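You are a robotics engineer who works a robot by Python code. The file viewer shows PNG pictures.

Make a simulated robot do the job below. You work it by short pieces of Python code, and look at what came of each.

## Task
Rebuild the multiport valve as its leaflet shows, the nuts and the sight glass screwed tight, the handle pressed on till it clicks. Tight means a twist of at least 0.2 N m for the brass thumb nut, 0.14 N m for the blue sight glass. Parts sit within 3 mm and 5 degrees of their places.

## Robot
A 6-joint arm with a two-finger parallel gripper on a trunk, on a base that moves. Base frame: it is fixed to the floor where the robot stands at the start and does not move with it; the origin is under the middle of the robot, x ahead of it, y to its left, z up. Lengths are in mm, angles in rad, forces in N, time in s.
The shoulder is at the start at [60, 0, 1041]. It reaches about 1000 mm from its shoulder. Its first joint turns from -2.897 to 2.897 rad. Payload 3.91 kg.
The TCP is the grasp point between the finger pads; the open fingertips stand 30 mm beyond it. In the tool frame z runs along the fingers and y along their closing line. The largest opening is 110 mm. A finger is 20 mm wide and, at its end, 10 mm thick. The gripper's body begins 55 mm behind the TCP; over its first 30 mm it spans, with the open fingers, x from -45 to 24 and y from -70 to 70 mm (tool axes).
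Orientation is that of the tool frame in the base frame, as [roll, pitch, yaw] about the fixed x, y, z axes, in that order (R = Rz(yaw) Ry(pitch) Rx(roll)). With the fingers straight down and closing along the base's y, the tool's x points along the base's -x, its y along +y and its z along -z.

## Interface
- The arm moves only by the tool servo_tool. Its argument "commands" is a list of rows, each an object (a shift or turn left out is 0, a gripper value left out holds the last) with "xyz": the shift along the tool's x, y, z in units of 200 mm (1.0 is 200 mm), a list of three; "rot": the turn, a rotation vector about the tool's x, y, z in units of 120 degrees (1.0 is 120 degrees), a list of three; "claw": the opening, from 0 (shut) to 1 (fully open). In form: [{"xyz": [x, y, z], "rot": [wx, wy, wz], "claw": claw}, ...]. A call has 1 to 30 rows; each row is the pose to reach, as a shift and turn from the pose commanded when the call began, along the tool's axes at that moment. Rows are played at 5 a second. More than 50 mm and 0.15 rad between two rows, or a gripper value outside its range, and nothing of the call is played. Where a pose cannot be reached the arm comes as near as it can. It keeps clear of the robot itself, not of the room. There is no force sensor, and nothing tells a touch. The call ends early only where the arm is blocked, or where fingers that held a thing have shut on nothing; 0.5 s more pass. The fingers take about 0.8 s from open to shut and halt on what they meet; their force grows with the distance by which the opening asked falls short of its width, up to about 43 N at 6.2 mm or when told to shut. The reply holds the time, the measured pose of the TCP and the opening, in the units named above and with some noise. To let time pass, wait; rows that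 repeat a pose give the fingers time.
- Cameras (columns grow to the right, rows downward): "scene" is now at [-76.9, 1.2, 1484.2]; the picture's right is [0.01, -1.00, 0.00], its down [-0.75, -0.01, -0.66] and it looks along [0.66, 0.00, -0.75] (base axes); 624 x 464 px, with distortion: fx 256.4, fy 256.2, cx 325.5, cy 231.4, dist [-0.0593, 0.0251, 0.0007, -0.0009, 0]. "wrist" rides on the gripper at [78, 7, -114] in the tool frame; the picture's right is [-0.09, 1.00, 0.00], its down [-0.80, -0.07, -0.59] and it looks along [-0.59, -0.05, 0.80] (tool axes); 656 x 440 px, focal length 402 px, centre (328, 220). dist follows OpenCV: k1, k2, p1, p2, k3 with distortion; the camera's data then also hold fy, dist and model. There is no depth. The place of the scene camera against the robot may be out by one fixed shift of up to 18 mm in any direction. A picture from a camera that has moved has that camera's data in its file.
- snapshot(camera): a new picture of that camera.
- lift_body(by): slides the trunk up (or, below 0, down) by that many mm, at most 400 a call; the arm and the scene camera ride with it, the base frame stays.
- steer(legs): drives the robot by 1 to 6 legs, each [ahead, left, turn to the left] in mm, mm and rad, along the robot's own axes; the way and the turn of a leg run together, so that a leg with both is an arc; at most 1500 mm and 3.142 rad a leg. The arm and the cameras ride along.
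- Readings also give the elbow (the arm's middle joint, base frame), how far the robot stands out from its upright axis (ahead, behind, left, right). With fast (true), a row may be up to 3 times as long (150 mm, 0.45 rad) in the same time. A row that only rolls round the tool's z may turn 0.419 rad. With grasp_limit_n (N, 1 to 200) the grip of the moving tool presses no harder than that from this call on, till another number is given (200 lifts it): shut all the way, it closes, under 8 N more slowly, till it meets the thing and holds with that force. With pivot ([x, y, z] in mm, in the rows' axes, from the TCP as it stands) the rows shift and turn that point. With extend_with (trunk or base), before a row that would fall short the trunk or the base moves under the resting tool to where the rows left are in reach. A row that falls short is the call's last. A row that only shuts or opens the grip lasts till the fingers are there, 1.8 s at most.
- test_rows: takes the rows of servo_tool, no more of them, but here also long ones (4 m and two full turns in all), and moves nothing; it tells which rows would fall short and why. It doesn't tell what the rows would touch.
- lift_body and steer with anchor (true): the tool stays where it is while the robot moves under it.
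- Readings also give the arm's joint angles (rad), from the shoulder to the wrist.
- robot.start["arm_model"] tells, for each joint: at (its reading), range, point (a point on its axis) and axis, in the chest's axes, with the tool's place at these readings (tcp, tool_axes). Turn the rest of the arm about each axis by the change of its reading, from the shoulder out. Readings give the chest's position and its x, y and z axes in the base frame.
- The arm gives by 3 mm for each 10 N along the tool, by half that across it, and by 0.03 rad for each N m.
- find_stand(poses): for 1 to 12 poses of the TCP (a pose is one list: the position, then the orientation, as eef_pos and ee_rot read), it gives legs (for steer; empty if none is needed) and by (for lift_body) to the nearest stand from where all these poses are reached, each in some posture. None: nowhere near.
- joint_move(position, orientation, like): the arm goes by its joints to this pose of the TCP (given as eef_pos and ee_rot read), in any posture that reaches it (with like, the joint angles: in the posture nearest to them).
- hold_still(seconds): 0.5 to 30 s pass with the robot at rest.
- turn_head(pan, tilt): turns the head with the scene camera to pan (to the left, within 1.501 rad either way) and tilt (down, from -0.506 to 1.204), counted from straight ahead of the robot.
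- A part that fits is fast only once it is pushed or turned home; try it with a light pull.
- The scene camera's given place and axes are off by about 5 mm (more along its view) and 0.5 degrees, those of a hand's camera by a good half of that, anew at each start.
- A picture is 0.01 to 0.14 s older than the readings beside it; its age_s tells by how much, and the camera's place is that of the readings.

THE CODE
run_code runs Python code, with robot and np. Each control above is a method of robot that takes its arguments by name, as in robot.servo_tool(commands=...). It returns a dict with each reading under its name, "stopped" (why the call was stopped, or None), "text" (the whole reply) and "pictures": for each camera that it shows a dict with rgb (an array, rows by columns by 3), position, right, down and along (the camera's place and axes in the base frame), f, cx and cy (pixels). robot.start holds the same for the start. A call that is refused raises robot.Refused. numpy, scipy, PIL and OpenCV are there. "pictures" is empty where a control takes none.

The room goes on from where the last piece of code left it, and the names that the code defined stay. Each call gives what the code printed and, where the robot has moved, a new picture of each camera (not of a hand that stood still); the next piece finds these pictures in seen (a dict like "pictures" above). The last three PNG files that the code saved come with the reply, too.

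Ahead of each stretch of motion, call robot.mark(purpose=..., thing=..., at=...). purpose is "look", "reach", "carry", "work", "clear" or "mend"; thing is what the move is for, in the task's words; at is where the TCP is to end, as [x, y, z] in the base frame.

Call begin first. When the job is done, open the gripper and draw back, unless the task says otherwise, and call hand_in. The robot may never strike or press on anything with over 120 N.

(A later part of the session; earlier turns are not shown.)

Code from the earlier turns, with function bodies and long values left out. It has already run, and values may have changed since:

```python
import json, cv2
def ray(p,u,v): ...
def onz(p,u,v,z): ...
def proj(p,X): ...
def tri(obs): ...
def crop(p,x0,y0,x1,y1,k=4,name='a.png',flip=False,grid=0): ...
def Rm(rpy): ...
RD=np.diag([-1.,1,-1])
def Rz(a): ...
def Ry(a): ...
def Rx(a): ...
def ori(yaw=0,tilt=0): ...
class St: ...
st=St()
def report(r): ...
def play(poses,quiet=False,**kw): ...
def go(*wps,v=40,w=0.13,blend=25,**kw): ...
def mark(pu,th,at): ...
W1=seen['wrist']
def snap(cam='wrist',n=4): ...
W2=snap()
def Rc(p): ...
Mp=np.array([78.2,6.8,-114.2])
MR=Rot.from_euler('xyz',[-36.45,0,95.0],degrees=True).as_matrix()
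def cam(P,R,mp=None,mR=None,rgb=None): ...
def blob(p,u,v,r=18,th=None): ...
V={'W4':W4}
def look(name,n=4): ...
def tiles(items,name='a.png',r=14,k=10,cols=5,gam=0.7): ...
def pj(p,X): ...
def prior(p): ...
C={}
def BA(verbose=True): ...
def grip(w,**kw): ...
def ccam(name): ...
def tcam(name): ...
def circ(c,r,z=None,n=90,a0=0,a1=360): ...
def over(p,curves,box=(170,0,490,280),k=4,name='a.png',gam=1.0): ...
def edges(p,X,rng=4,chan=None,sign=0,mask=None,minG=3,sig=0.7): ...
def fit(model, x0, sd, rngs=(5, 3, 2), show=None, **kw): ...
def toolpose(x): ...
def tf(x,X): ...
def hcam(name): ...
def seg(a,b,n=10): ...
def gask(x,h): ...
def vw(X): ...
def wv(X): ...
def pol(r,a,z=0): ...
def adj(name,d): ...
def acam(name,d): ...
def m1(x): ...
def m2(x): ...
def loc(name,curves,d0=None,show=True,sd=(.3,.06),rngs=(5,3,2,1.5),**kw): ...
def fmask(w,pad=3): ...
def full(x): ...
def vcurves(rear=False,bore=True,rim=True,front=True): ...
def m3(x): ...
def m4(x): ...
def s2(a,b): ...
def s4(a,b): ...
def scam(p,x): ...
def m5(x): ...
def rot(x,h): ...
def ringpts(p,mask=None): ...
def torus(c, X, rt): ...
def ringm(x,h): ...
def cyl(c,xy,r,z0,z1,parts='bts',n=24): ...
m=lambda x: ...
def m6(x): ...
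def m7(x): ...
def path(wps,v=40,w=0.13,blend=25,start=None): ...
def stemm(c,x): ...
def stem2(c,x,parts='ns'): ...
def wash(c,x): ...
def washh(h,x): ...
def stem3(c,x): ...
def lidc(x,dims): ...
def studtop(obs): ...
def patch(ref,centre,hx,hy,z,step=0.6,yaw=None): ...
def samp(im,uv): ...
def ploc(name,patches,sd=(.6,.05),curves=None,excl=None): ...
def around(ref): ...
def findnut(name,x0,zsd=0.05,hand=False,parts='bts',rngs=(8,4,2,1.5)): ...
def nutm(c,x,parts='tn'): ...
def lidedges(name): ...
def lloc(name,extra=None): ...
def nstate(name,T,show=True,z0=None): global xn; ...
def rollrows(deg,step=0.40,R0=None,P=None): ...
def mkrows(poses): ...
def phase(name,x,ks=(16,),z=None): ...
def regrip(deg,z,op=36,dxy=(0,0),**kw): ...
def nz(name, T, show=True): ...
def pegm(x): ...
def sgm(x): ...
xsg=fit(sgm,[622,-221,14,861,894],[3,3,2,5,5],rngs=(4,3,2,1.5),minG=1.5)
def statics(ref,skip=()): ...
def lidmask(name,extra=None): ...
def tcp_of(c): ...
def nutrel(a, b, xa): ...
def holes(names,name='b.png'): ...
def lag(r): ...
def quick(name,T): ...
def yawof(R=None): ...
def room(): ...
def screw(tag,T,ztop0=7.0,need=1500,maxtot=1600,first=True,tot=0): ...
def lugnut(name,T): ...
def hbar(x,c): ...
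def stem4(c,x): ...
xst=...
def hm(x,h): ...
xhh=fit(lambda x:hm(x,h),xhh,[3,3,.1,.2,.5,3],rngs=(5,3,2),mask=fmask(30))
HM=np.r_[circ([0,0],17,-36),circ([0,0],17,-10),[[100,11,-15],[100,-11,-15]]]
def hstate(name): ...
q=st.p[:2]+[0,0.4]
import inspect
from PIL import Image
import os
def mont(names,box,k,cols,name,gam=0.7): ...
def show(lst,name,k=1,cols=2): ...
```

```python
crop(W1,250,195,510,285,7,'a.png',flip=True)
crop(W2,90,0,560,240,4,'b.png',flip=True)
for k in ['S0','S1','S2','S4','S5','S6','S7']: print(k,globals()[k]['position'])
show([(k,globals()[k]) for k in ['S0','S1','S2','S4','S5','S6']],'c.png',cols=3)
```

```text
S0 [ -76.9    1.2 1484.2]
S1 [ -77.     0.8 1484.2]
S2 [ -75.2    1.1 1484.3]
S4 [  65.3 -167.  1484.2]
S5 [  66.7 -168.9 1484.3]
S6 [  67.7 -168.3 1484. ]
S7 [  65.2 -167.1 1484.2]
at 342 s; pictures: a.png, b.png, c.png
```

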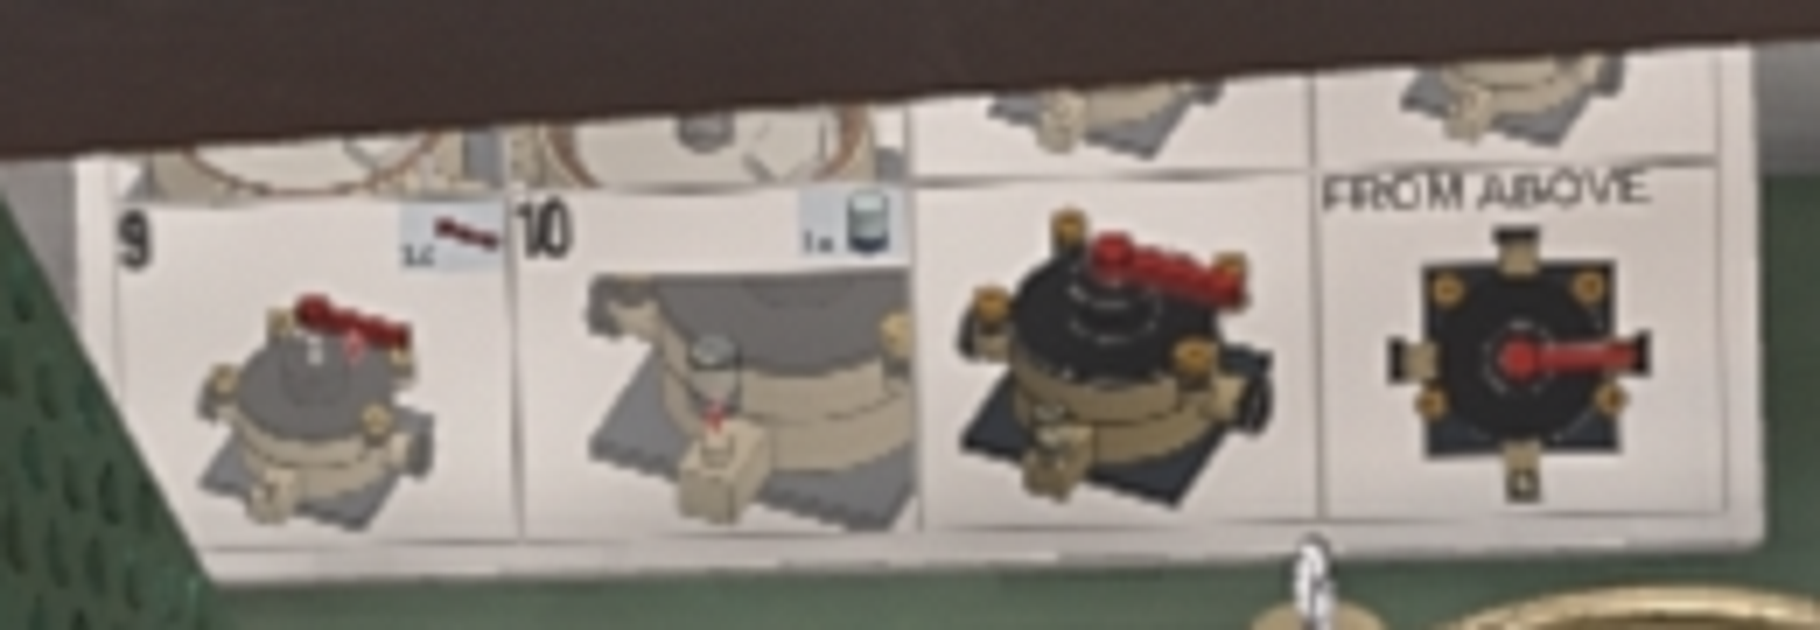

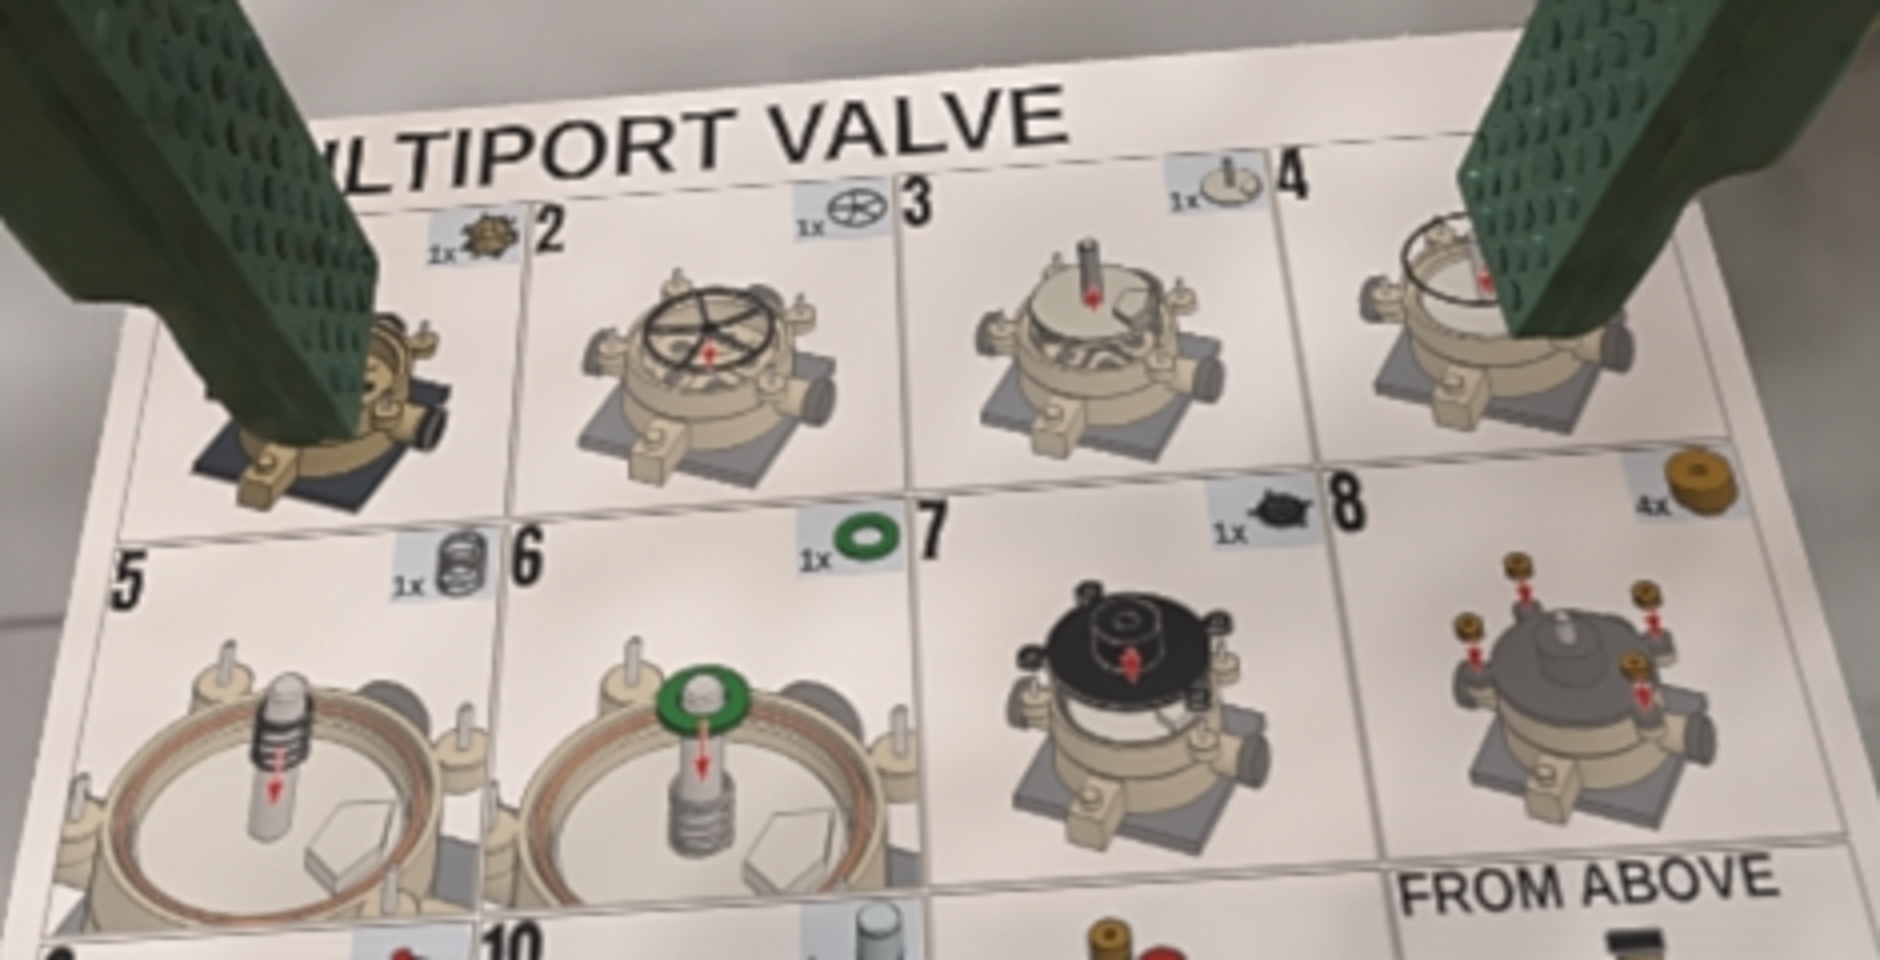

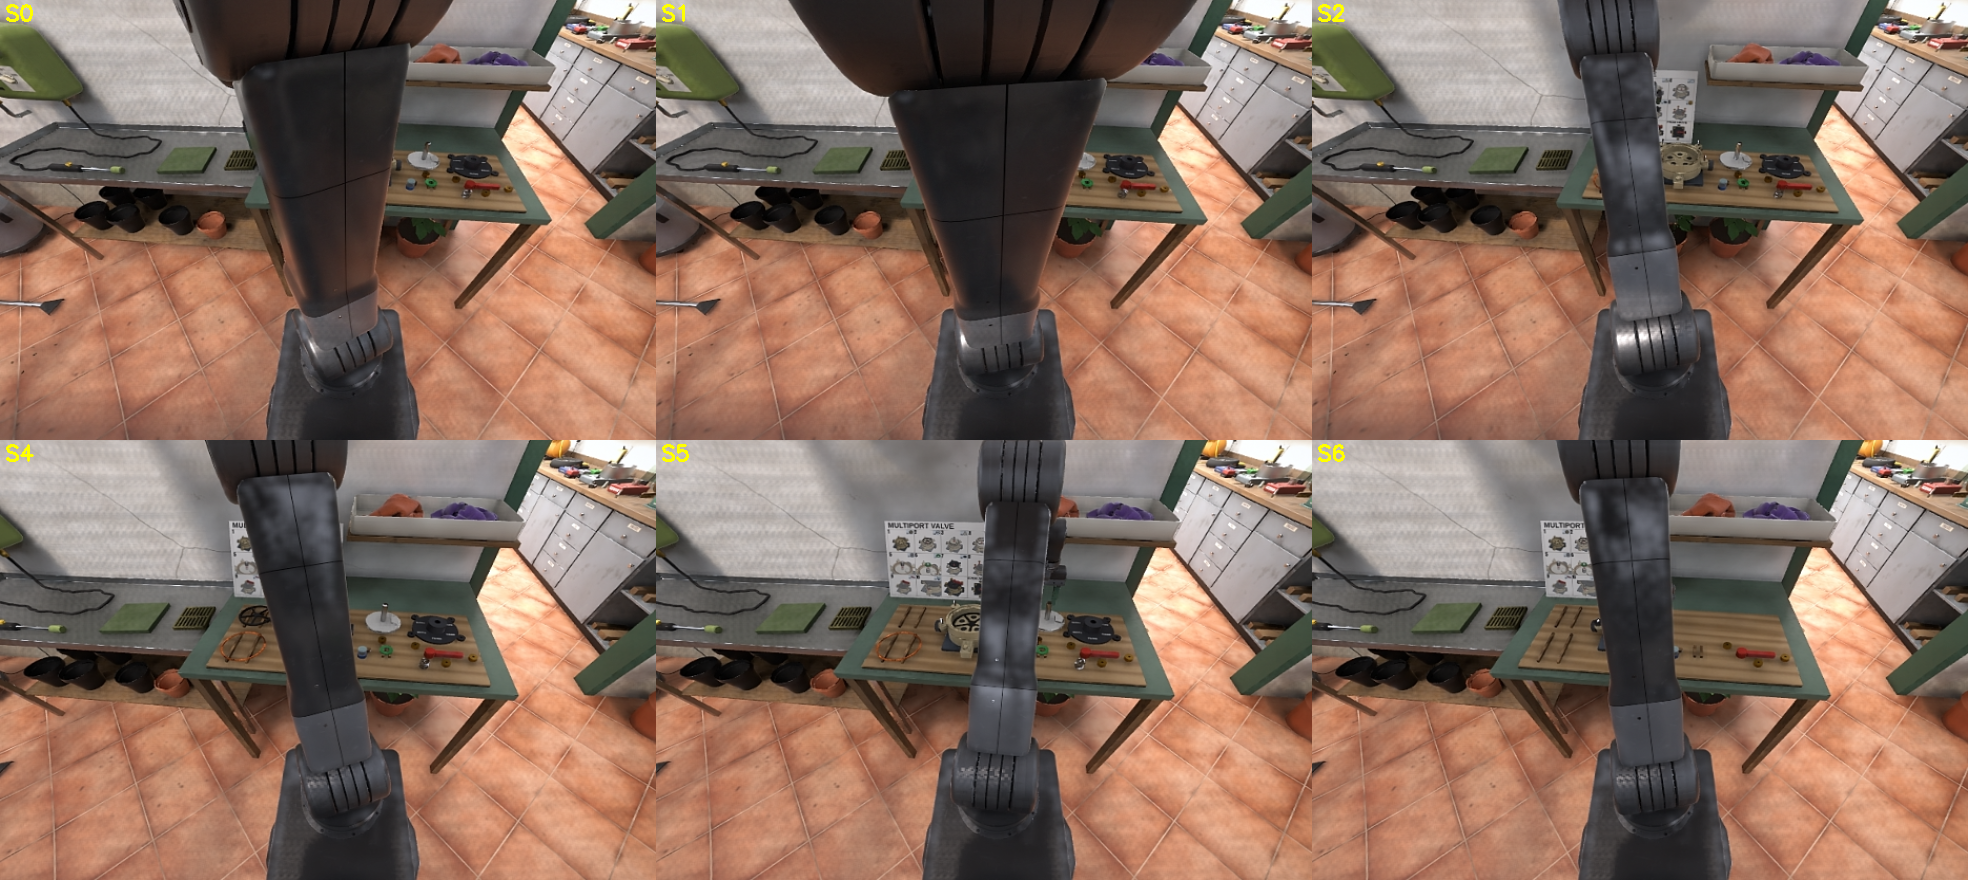

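```python
mark('mend','handle',[716,-81,1056])
go(([q[0],q[1],1041],None,None),v=20)
e=hstate('H13')
if e[2]>-4.5:
    go(([q[0],q[1],1056],None,None),v=30)
    e=hstate('H14')
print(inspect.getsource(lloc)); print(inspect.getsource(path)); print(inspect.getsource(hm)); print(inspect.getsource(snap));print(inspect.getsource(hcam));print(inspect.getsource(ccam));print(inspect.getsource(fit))
```

```text
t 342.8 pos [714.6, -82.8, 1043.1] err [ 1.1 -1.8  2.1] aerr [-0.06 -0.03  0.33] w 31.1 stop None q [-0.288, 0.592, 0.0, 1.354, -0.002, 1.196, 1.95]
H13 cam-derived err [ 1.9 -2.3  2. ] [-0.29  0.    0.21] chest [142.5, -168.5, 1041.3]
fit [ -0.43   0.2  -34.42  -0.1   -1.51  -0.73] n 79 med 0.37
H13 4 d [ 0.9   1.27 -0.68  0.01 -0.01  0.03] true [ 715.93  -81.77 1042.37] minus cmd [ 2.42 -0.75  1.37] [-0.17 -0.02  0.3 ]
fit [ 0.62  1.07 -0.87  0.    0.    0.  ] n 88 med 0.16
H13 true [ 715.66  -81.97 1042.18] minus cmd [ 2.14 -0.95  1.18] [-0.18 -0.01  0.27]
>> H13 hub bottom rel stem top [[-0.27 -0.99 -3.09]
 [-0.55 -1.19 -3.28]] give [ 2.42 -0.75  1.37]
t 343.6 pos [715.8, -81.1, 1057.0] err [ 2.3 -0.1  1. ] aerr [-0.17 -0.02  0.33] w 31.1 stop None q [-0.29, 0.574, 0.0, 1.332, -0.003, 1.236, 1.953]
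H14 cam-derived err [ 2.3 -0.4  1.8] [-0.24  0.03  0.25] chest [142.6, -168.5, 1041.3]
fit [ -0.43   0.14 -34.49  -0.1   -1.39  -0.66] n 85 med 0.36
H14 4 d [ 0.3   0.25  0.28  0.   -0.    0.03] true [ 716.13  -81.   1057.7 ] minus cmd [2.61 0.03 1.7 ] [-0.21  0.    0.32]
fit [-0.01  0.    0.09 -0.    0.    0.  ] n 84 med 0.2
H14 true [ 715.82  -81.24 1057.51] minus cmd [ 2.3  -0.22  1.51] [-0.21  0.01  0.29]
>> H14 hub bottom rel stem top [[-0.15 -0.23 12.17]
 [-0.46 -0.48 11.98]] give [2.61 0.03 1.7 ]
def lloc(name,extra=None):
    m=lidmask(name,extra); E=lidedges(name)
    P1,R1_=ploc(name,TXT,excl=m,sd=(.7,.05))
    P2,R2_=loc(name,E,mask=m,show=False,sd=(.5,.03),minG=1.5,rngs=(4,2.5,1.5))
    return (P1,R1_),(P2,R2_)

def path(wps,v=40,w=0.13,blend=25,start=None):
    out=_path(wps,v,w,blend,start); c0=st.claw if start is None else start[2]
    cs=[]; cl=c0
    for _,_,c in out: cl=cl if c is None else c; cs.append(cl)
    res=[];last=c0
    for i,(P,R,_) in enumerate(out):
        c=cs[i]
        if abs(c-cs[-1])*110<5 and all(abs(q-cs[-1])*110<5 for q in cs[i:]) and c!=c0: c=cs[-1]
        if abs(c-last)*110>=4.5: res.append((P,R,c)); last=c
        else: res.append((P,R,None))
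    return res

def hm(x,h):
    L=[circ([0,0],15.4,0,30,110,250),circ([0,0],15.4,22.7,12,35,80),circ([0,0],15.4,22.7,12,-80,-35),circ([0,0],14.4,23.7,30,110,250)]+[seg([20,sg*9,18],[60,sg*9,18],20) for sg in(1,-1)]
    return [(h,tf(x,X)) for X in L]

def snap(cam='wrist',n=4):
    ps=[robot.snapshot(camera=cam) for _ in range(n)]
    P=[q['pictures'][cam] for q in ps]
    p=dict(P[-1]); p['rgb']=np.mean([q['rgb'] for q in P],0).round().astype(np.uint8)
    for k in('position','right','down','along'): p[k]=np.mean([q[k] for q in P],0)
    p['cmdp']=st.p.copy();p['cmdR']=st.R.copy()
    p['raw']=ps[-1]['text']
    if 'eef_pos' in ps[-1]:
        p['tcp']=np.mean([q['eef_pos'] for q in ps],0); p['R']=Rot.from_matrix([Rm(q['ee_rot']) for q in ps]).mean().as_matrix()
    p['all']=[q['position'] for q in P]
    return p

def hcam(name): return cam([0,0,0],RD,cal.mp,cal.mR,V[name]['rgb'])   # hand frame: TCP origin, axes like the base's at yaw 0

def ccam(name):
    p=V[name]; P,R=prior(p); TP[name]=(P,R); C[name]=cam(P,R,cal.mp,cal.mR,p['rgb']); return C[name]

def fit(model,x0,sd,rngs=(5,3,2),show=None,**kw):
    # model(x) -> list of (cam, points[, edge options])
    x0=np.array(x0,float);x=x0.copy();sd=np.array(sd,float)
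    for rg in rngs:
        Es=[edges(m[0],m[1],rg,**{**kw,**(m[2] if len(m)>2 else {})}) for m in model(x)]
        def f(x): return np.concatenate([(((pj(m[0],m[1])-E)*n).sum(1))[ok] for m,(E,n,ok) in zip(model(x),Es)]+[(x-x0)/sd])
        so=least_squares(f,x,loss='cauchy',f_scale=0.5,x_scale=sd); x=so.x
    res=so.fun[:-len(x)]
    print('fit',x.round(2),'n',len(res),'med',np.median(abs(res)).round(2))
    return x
at 344 s; pictures: scene, wrist, a.png
```

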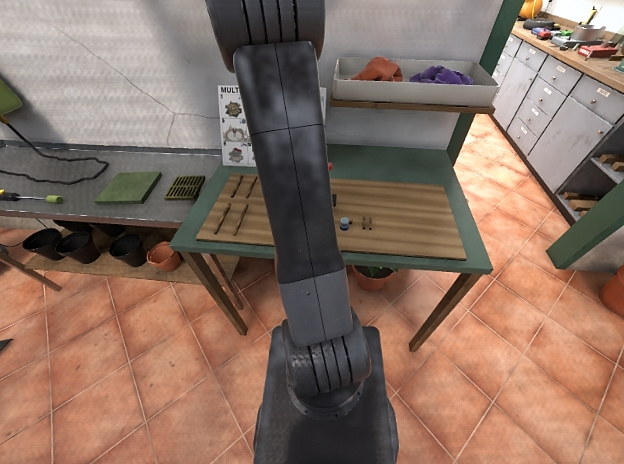

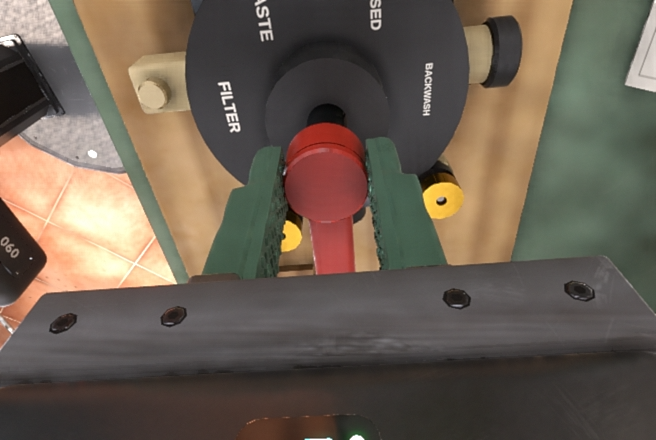

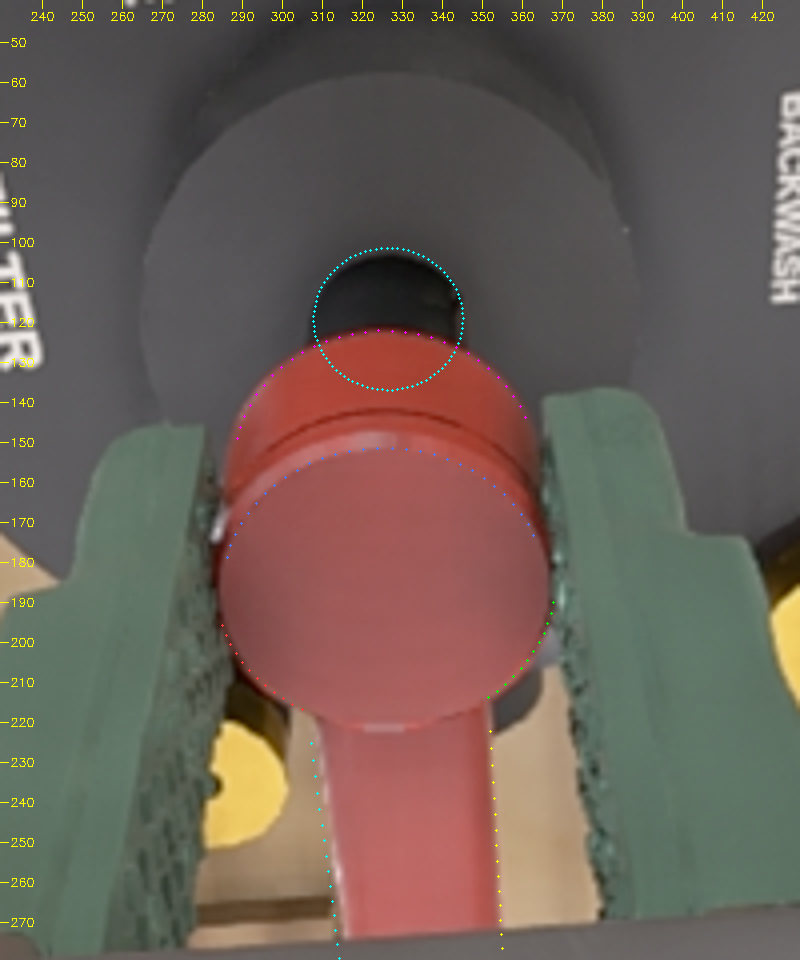

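```python
import io,contextlib
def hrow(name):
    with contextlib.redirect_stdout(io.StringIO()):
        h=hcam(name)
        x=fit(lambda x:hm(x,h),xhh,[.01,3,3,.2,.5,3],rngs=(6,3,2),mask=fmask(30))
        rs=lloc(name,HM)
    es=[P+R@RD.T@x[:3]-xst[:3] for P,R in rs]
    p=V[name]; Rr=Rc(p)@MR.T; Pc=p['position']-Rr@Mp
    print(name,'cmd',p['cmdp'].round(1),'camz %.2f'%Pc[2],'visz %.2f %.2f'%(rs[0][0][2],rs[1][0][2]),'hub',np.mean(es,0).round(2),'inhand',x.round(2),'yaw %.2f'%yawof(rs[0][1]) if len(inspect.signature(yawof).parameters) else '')
for i in range(2,15): hrow('H%d'%i)
```

```text
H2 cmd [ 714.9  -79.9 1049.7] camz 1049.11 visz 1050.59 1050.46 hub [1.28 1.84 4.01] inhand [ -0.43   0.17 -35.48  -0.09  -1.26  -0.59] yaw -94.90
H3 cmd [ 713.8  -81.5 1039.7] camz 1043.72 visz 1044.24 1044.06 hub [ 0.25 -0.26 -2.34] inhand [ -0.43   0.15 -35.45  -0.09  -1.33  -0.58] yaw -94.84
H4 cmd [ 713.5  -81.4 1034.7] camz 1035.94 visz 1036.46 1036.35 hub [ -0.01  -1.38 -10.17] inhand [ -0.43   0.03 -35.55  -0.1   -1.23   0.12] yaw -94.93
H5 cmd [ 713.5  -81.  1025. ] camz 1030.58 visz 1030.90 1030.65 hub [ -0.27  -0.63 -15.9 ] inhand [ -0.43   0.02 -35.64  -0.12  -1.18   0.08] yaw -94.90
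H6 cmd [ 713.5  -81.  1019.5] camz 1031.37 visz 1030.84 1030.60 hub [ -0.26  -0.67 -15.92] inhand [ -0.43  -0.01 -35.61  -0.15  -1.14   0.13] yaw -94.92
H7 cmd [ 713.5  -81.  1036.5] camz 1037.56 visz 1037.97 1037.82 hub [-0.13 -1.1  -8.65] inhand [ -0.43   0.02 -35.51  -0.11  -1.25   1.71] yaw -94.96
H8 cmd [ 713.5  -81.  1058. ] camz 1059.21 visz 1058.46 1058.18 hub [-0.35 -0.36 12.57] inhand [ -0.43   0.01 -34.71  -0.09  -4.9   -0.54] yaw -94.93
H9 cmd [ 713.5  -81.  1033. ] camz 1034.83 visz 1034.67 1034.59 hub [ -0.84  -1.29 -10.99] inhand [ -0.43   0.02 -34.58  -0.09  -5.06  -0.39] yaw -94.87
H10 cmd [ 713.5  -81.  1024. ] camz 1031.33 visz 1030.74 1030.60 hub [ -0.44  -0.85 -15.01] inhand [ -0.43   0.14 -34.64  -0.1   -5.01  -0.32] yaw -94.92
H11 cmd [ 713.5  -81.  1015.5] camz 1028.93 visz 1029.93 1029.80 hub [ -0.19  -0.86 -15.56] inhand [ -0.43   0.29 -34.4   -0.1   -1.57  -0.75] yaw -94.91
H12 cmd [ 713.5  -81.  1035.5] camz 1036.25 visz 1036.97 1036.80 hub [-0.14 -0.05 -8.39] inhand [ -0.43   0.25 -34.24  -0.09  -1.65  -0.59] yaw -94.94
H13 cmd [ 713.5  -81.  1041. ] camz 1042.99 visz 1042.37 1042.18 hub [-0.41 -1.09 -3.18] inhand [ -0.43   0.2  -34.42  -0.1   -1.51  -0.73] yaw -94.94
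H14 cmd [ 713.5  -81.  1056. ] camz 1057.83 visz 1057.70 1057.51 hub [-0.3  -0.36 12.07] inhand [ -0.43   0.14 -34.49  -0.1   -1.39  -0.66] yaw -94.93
at 344 s; pictures: none, as the robot has not moved
```

```python
mark('work','handle',[716,-81,1030])
def hq(name):
    with contextlib.redirect_stdout(io.StringIO()): look(name)
    hrow(name)
q=np.array([713.8,-80.5])
go(([q[0],q[1],1031.5],None,None),v=25,quiet=True); hq('H15')
for i,z in enumerate([1029.5,1028,1026.5]):
    play([(np.array([q[0],q[1],z]),st.R,None)],quiet=True); hq('H%d'%(16+i))
```

```text
H15 cmd [ 713.8  -80.5 1031.5] camz 1032.18 visz 1032.01 1031.90 hub [ -0.21   0.48 -13.3 ] inhand [ -0.43   0.32 -34.22  -0.1   -1.71  -0.5 ] yaw -94.91
H16 cmd [ 713.8  -80.5 1029.5] camz 1030.92 visz 1031.79 1031.74 hub [  0.09   0.18 -13.5 ] inhand [ -0.43   0.35 -34.23  -0.11  -1.63  -0.62] yaw -94.93
H17 cmd [ 713.8  -80.5 1028. ] camz 1031.34 visz 1030.79 1030.62 hub [  0.08   0.28 -14.43] inhand [ -0.43   0.34 -34.1   -0.1   -1.79  -0.85] yaw -94.98
H18 cmd [ 713.8  -80.5 1026.5] camz 1031.21 visz 1030.63 1030.50 hub [  0.1    0.25 -14.68] inhand [ -0.43   0.29 -34.21  -0.1   -1.69  -0.48] yaw -94.97
at 346 s; pictures: scene, wrist
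```

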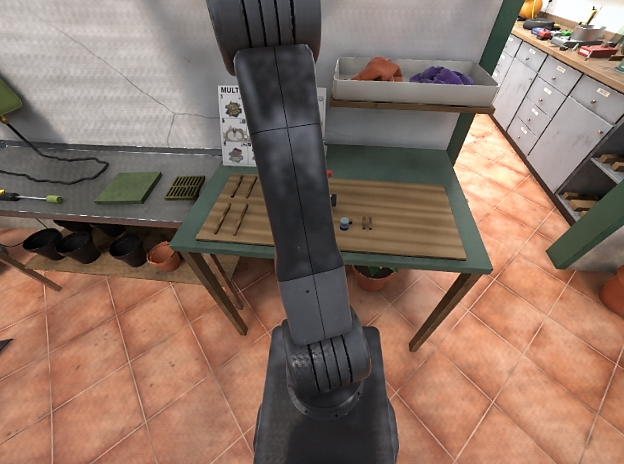

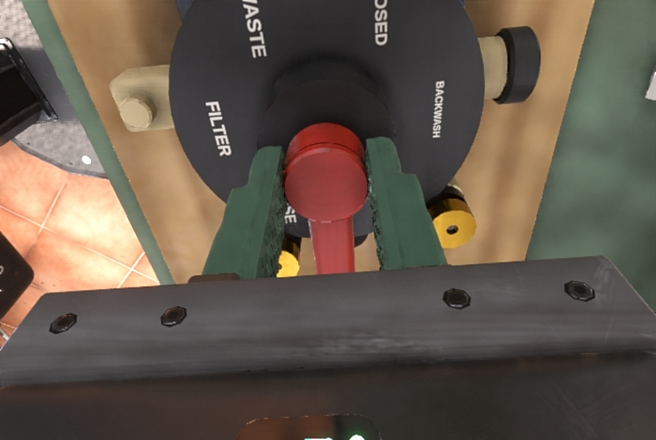

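```python
for i,z in enumerate([1024.5,1021]):
    play([(np.array([q[0],q[1],z]),st.R,None)],quiet=True); hq('H%d'%(19+i))
# hub shift in the picture, relative to H6
def hubshift(a,b):
    out=[]
    for box in [(305,115,347,130),(305,136,347,148),(288,205,308,222),(352,200,366,218)]:
        x0,y0,x1,y1=box
        f=lambda n:(V[n]['rgb'][...,0].astype(np.float32)-V[n]['rgb'][...,1])
        A_,B_=f(a),f(b); best=[]
        ds=np.arange(-3,3.01,.05)
        for d in ds:
            Bs=cv2.warpAffine(B_,np.float32([[1,0,0],[0,1,-d]]),(656,440),flags=cv2.INTER_CUBIC)
            best.append(np.corrcoef(A_[y0:y1,x0:x1].ravel(),Bs[y0:y1,x0:x1].ravel())[0,1])
        out.append(round(ds[int(np.argmax(best))],2))
    return out
for i in range(2,21): print(i,np.array(hubshift('H6','H%d'%i)))
```

```text
H19 cmd [ 713.8  -80.5 1024.5] camz 1028.51 visz 1029.64 1029.62 hub [ -0.5    0.03 -15.84] inhand [ -0.43   0.13 -34.44  -0.09  -1.38  -0.07] yaw -94.94
H20 cmd [ 713.8  -80.5 1021. ] camz 1028.51 visz 1029.64 1029.63 hub [ -0.44  -0.   -15.64] inhand [ -0.43   0.27 -34.24  -0.1   -1.6   -0.56] yaw -94.89
2 [-0.1  -0.    0.2   1.25]
3 [-0.15  0.05  0.15  2.  ]
4 [-0.15 -0.   -0.    0.9 ]
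5 [-0.05 -0.   -0.1  -0.1 ]
6 [-0. -0. -0. -0.]
7 [-0.05 -0.    0.1   1.3 ]
8 [-0.05 -0.1   0.3   1.1 ]
9 [-0.   -0.    0.1   1.25]
10 [-0.   -0.    0.1   1.05]
11 [0.8  0.55 0.6  2.75]
12 [0.95 0.7  1.   3.  ]
13 [0.9  0.85 1.1  3.  ]
14 [0.9  0.8  0.35 2.9 ]
15 [0.95 0.7  1.   3.  ]
16 [1.   0.65 1.   3.  ]
17 [1.  0.7 0.4 3. ]
18 [1.  0.7 0.4 3. ]
19 [1.   0.7  0.95 3.  ]
20 [1.  0.8 1.  3. ]
at 347 s; pictures: scene, wrist
```

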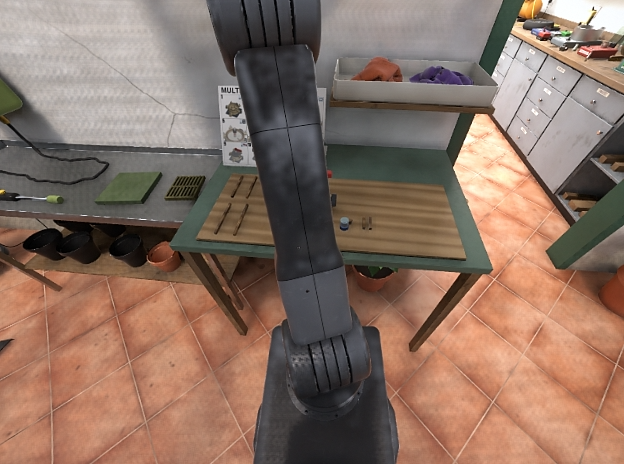

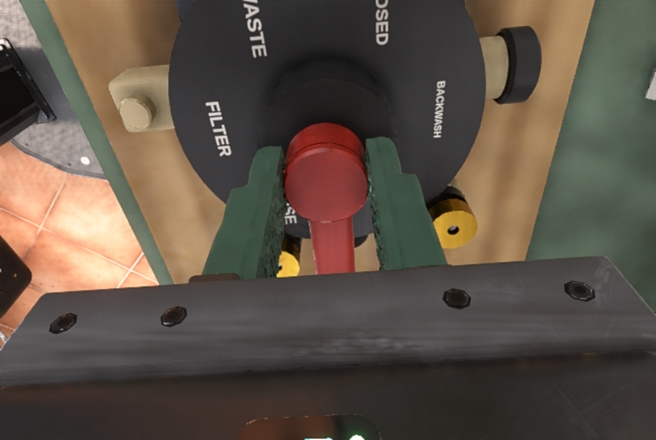

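```python
mark('work','handle',[716,-81,1031.5])
P=lambda z:np.array([q[0],q[1],z])
play([(P(1024.5),st.R,None),(P(1028),st.R,None)],quiet=True)
play([(P(1028.5),st.R,0.0),(P(1029),st.R,None),(P(1029.6),st.R,None),(P(1030.2),st.R,None)],grasp_limit_n=5)
hq('H21'); print(hubshift('H6','H21'))
```

```text
t 348.4 pos [714.6, -81.3, 1030.7] err [ 0.8 -0.8  0.5] aerr [-0.17 -0.02  0.21] w 31.5 stop None q [-0.291, 0.606, 0.0, 1.367, -0.003, 1.168, 1.955]
H21 cmd [ 713.8  -80.5 1030.2] camz 1029.62 visz 1030.26 1030.12 hub [  0.07   0.24 -15.29] inhand [ -0.43   0.2  -34.44  -0.1   -1.37  -0.3 ] yaw -95.01
[np.float64(0.9), np.float64(0.8), np.float64(0.45), np.float64(3.0)]
at 348 s; pictures: scene, wrist
```

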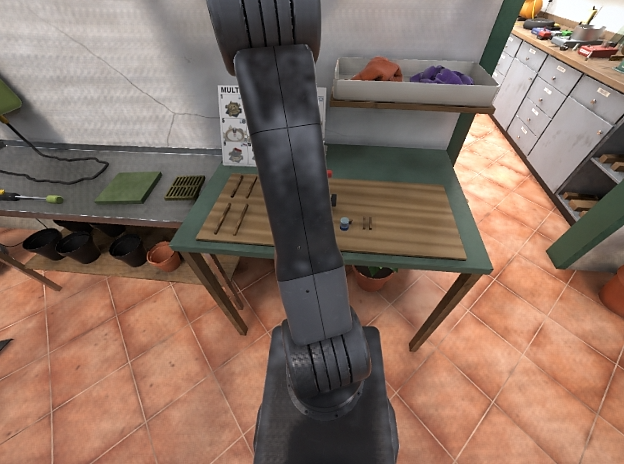

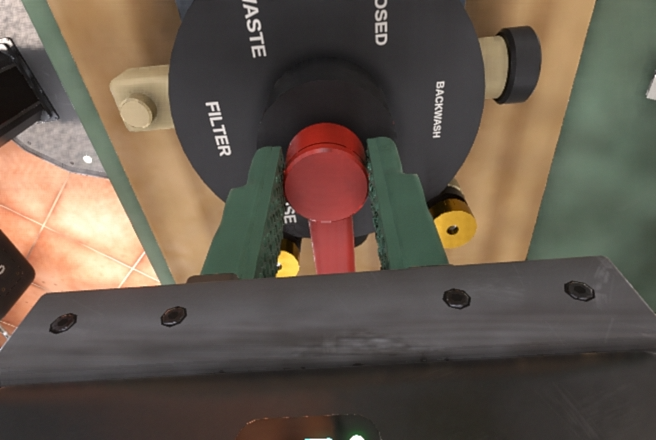

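```python
play([(P(1031.4),st.R,None),(P(1032.7),st.R,None)])
hq('H22'); print(hubshift('H6','H22'))
```

```text
t 349.0 pos [715.3, -81.6, 1031.2] err [ 1.5 -1.1 -1.5] aerr [-0.29 -0.01  0.21] w 31.5 stop None q [-0.291, 0.604, 0.0, 1.367, -0.005, 1.171, 1.955]
H22 cmd [ 713.8  -80.5 1032.7] camz 1031.12 visz 1031.68 1031.60 hub [ -0.1   -0.08 -13.89] inhand [ -0.43   0.18 -34.5   -0.09  -1.28  -0.3 ] yaw -95.00
[np.float64(0.9), np.float64(0.85), np.float64(0.35), np.float64(3.0)]
at 349 s; pictures: scene, wrist
```

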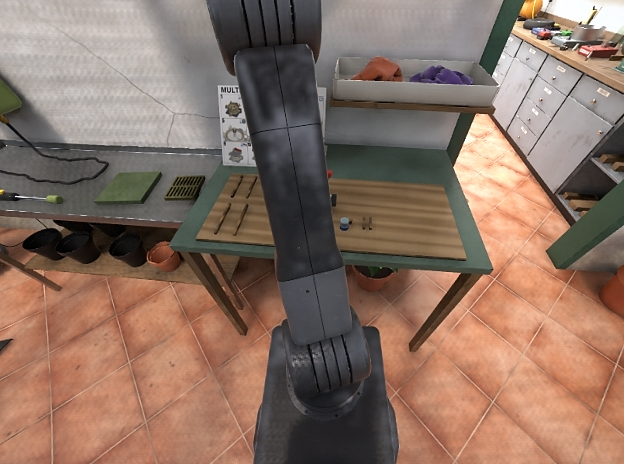

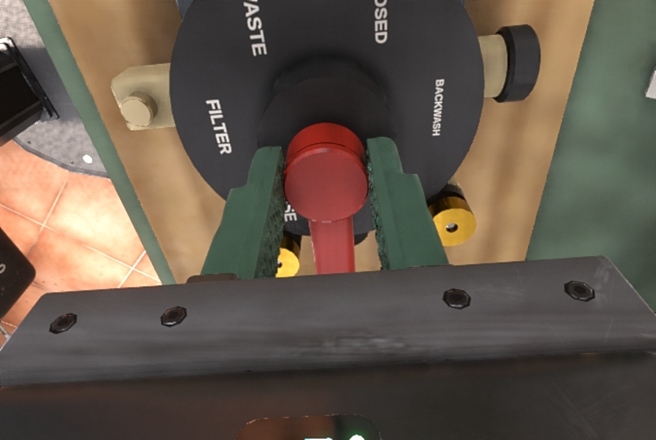

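```python
mark('work','handle',[716,-81,1029.6])
play([(P(1030.4),st.R,None),(P(1028.0),st.R,None)])
hq('H23'); print(hubshift('H6','H23'))
```

```text
t 349.7 pos [713.6, -81.5, 1030.3] err [-0.2 -1.   2.3] aerr [-0.19 -0.19  0.21] w 31.5 stop None q [-0.291, 0.604, 0.0, 1.374, -0.005, 1.161, 1.955]
H23 cmd [ 713.8  -80.5 1028. ] camz 1029.52 visz 1029.85 1029.72 hub [ -0.16  -0.4  -15.62] inhand [ -0.43   0.27 -34.36  -0.09  -1.49  -0.74] yaw -94.98
[np.float64(0.95), np.float64(0.95), np.float64(0.3), np.float64(3.0)]
at 350 s; pictures: scene, wrist
```

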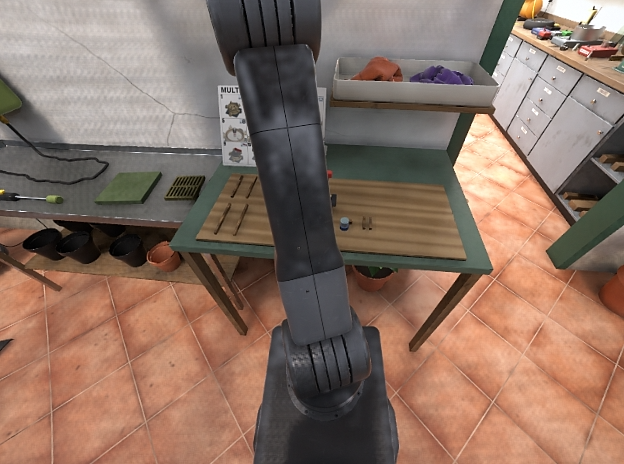

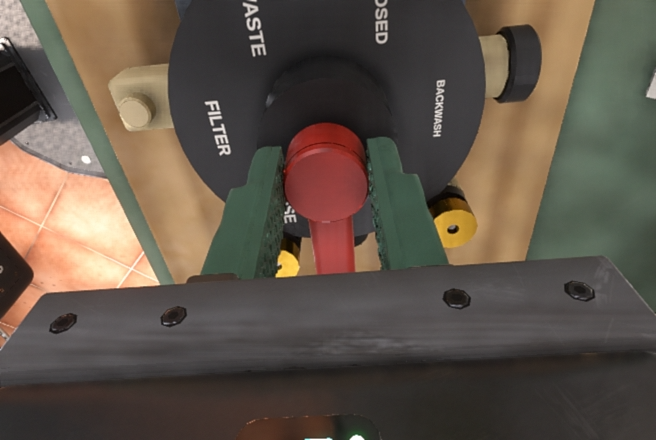

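```python
g0=vw(np.array([[-102,0,-8.]]))[0]; print(g0)
items=[];cands=[]
for n in V:
    try:
        c=C[n] if n in C else ccam(n)
    except Exception as e: print(n,e); continue
    if (g0-c['position'])@c['along']<30: continue
    u,v=pj(c,g0[None])[0]
    if 5<u<650 and 3<v<285-u*0.068 and fmask(V[n].get('w',110),1)(np.array([u]),np.array([v]))[0]:
        cands.append(n); items.append((c,u,v,n))
print(cands)
sel=[it for it in items if not (it[3][0]=='H' and it[3] not in('H8','H20','H14'))]
tiles(sel[:30],'a.png',r=28,k=5,cols=6,gam=0.8)
```

```text
[614.70591014 -72.77678764  -8.        ]
['W0', 'W3', 'NA0', 'NA1', 'NA2', 'NB_193_1', 'NB_531_2', 'NB_531_3', 'NB_869_4', 'NB_869_1', 'NB_1207_2', 'NB_1207_3', 'NB_1546_4', 'NC_192_1', 'NC_192_2', 'NC_530_3', 'NC_868_5', 'NC_1206_2', 'NC_1544_4', 'NC6', 'NC7', 'ND_215_1', 'ND_215_2', 'ND_553_3', 'ND_553_4', 'ND_891_5', 'ND_891_1', 'ND_1229_2', 'ND_1229_3', 'ND5']
at 350 s; pictures: a.png
```

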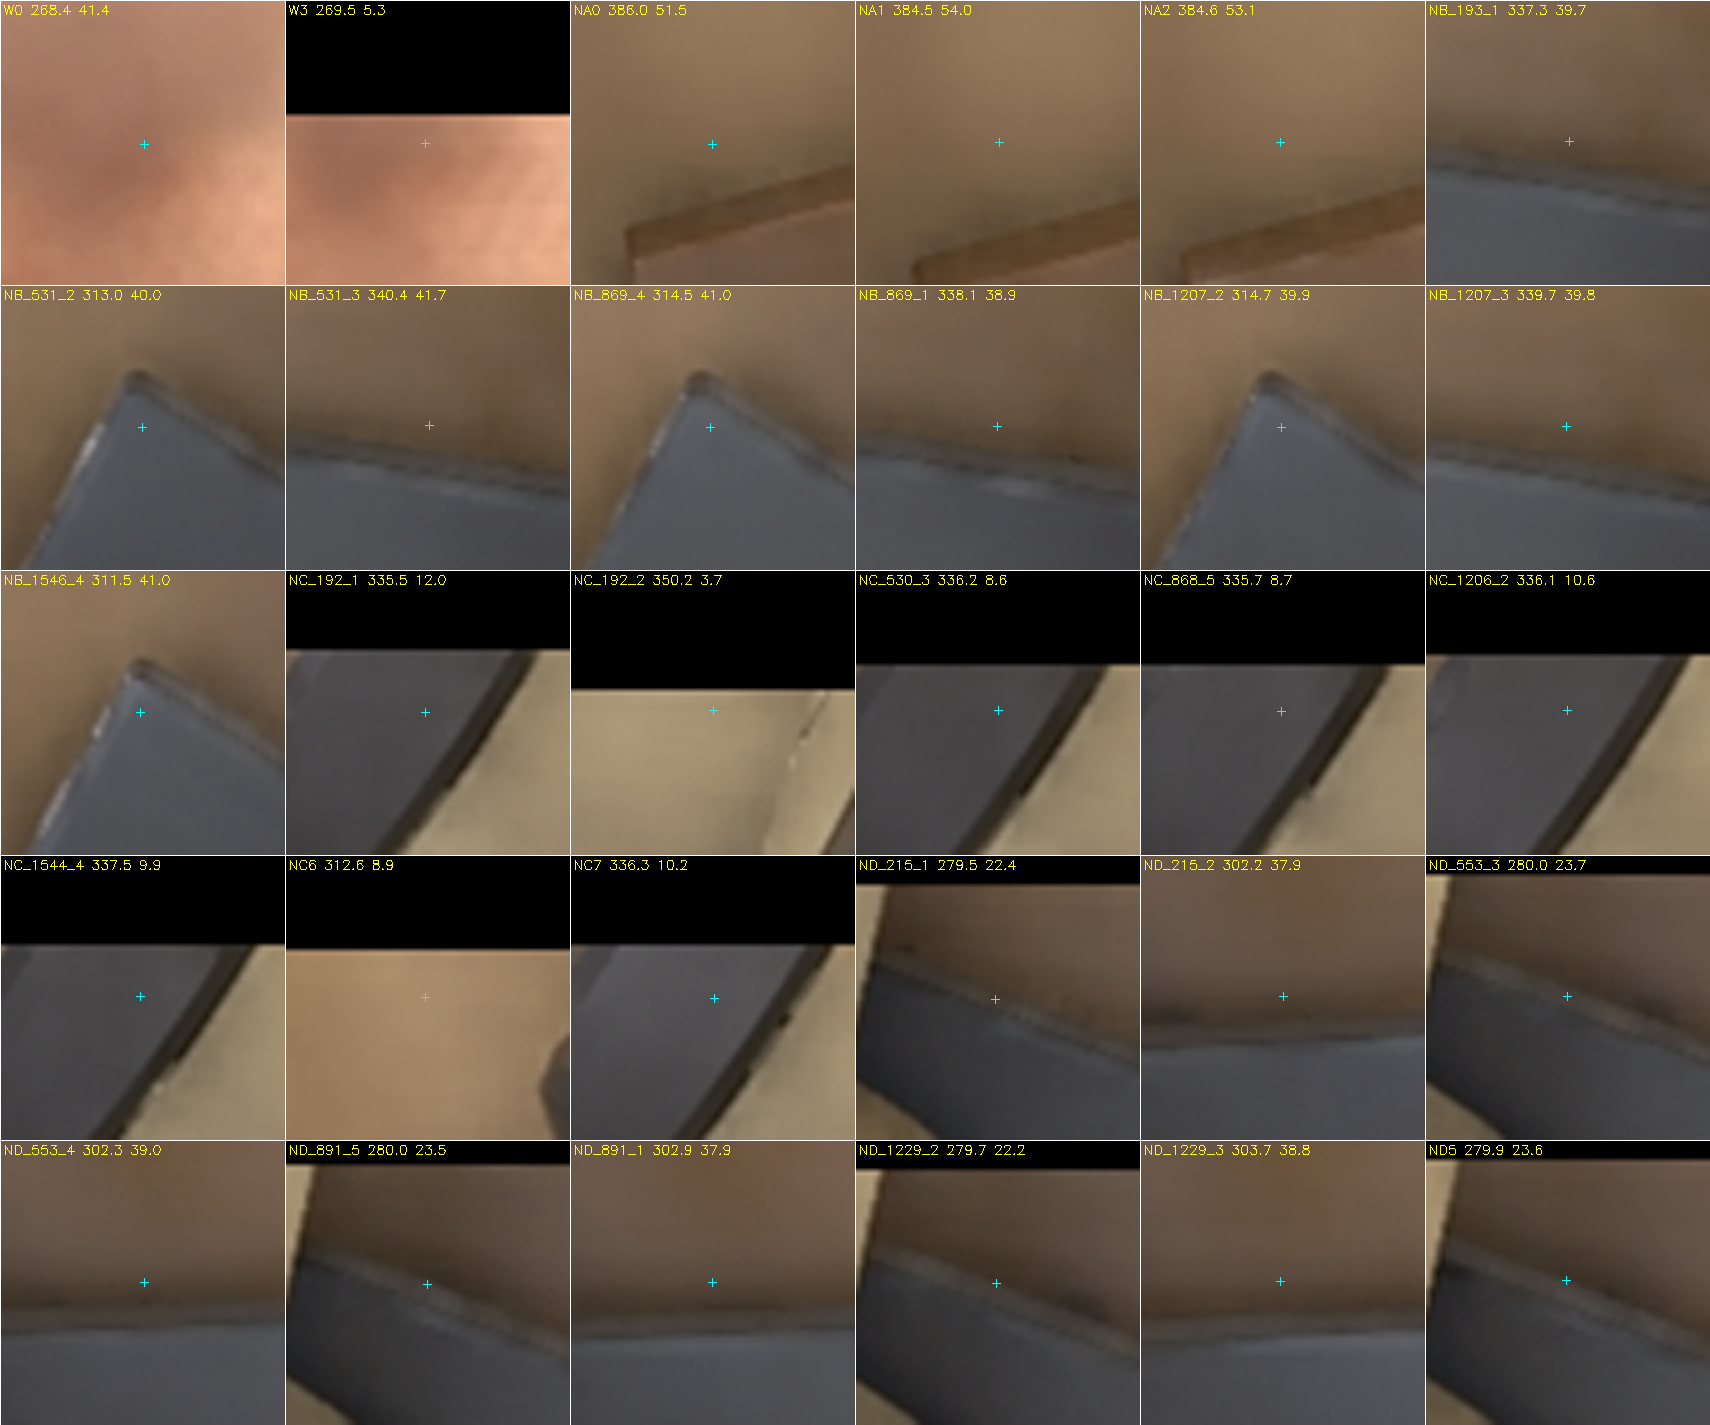

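```python
X,res=tri([(C['H2'],146,103),(C['NA3'],214,226),(C['W1'],252,66)]); print(X,res,wv(X))
g0=X
items=[];cands=[]
for n in V:
    c=C[n]
    if (g0-c['position'])@c['along']<30: continue
    u,v=pj(c,g0[None])[0]
    if 5<u<650 and 3<v<285-u*0.068 and fmask(V[n].get('w',110),1)(np.array([u]),np.array([v]))[0]:
        cands.append(n); items.append((c,u,v,n))
print(cands)
sel=[it for it in items if not (it[3][0]=='H' and it[3] not in('H8','H20','H14'))]
tiles(sel[:30],'a.png',r=28,k=5,cols=6,gam=0.8)
```

```text
[606.41873031 -72.14021902 920.14475196] [0.69, 0.55, 0.35] [-110.31145665   -0.04751232  920.14475196]
['W1', 'NA3', 'NA4', 'NA5', 'NA7', 'NA8', 'NA9', 'NA10', 'NA11', 'NA12', 'NA13', 'NA14', 'NA15', 'NA16', 'NA18', 'NA19', 'NA20', 'NA21', 'NC5', 'ND_1533_4', 'H2', 'H3', 'H4', 'H5', 'H6', 'H7', 'H8', 'H9', 'H10', 'H11', 'H12', 'H13', 'H14', 'H15', 'H16', 'H17', 'H18', 'H19', 'H20', 'H21', 'H22', 'H23']
at 350 s; pictures: a.png
```

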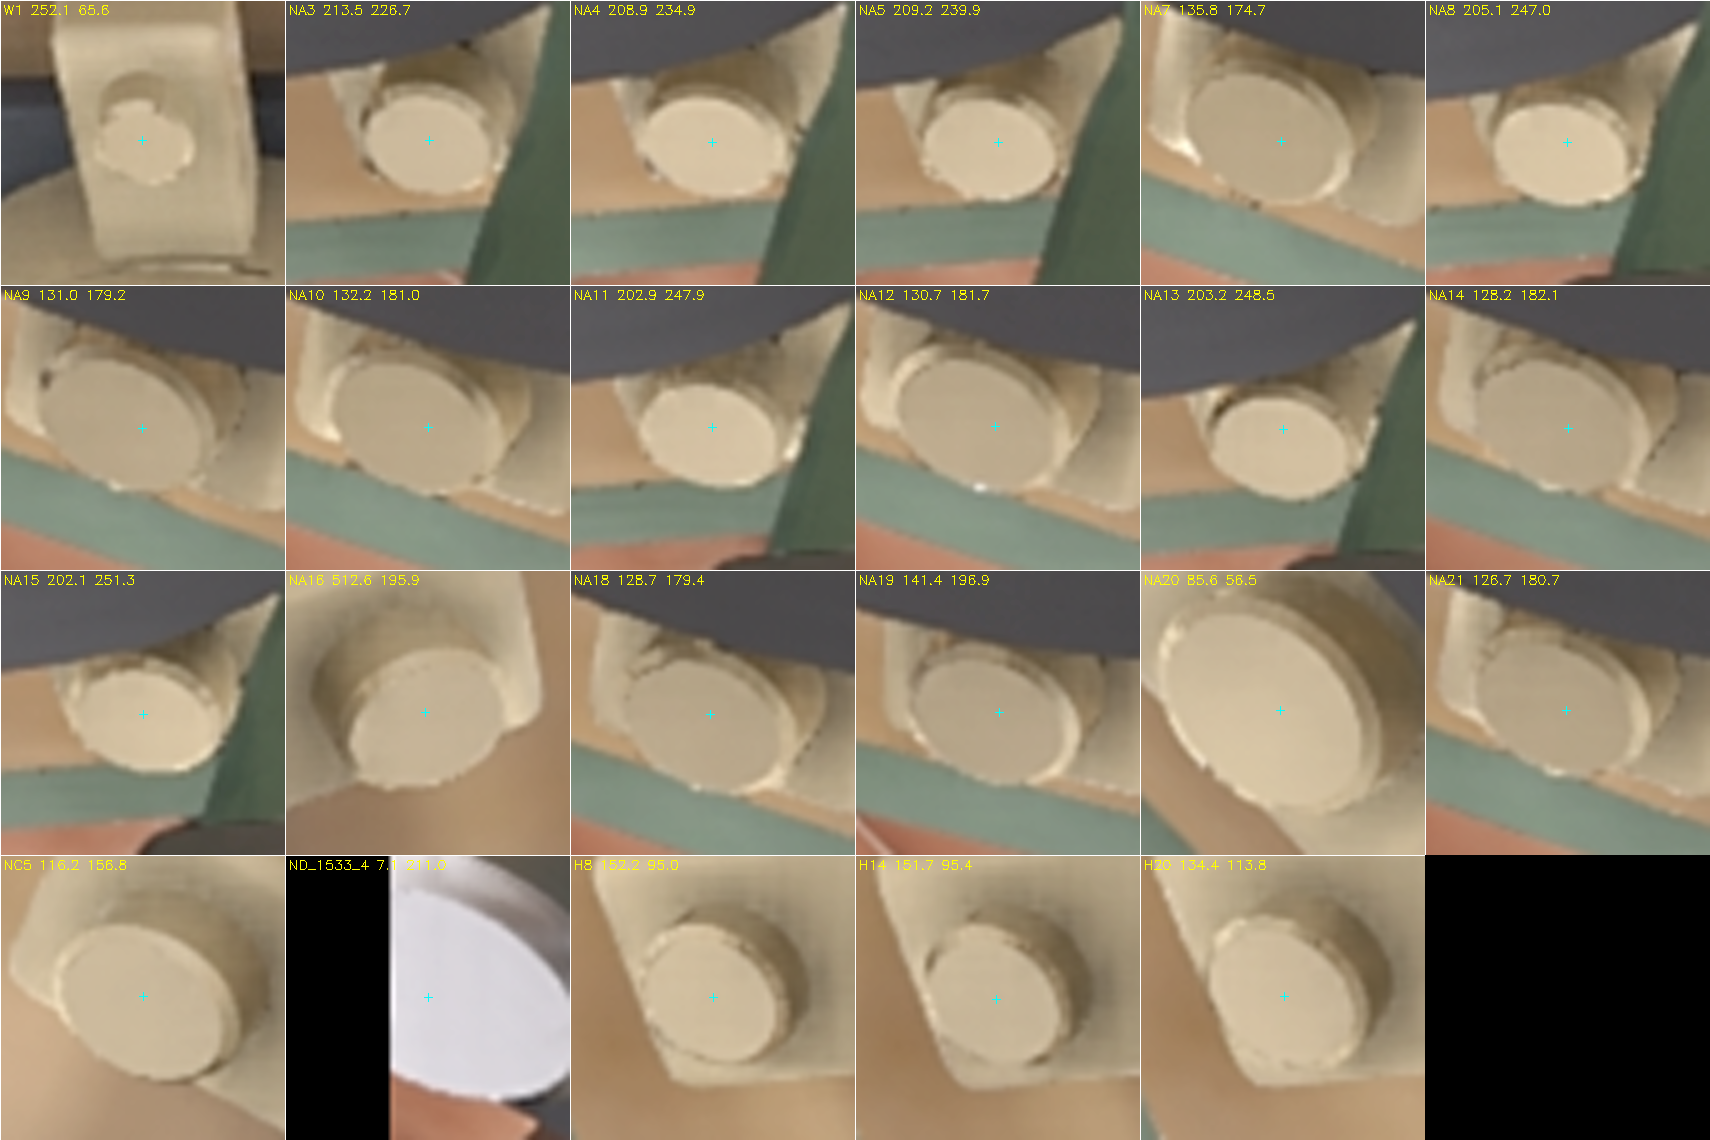

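```python
names=['NA3','NA5','NA7','NA9','NA12','NA16','NA19','NA20','NA21','NC5','H8','H14','H20','H6']
with contextlib.redirect_stdout(io.StringIO()):
    for n in names:
        if n[0]=='N':
            try: lloc(n,None)
            except Exception as e: ccam(n)
def spm(x): # x,y,ztop,rtop,zbase,r
    L=[]
    for n in names:
        L.append((C[n],circ(x,x[3],x[2],48)))
        if n in('NA16','NC5','H8','H14','H20','H6'): L+=cyl(C[n],x[:2],x[5],x[4],x[2],'b')
    return L
xsp=fit(spm,[606.4,-72.1,920.2,8.5,908,10],[2,2,3,1,4,1],rngs=(3,2,1.5),minG=1.0)
print(wv(xsp[:3]))
T=[]
for n in ['NA16','NA20','NC5','H20','NA9','NA3']:
    u,v=pj(C[n],xsp[None,:3])[0].round().astype(int)
    over(C[n],[circ(xsp,xsp[3],xsp[2],30),circ(xsp,xsp[5],xsp[4],30)],(u-45,v-45,u+45,v+45),5,'a.png'); T.append(np.array(Image.open('a.png')))
Image.fromarray(np.vstack([np.hstack(T[:3]),np.hstack(T[3:])])).save('a.png')
g0=np.array([xsg[0],xsg[1],880]);items=[]
for n in V:
    c=C[n]
    if (g0-c['position'])@c['along']<30: continue
    u,v=pj(c,g0[None])[0]
    if 15<u<640 and 13<v<275-u*0.068 and fmask(V[n].get('w',110),1)(np.array([u]),np.array([v]))[0]: items.append((c,u,v,n))
print([i[3] for i in items]); tiles(items[:20],'b.png',r=42,k=4,cols=5,gam=0.8)
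```

```text
fit [606.22 -71.76 921.19   8.23 902.26   7.85] n 648 med 0.48
[-110.54352434    0.31957504  921.18614979]
['W0', 'W1', 'O4', 'P0', 'A0', 'A1', 'NA0', 'NA3', 'NA4', 'NA5', 'NA6', 'NA8', 'NA11', 'NA13', 'NA15', 'NA17', 'NA20']
at 350 s; pictures: a.png, b.png
```

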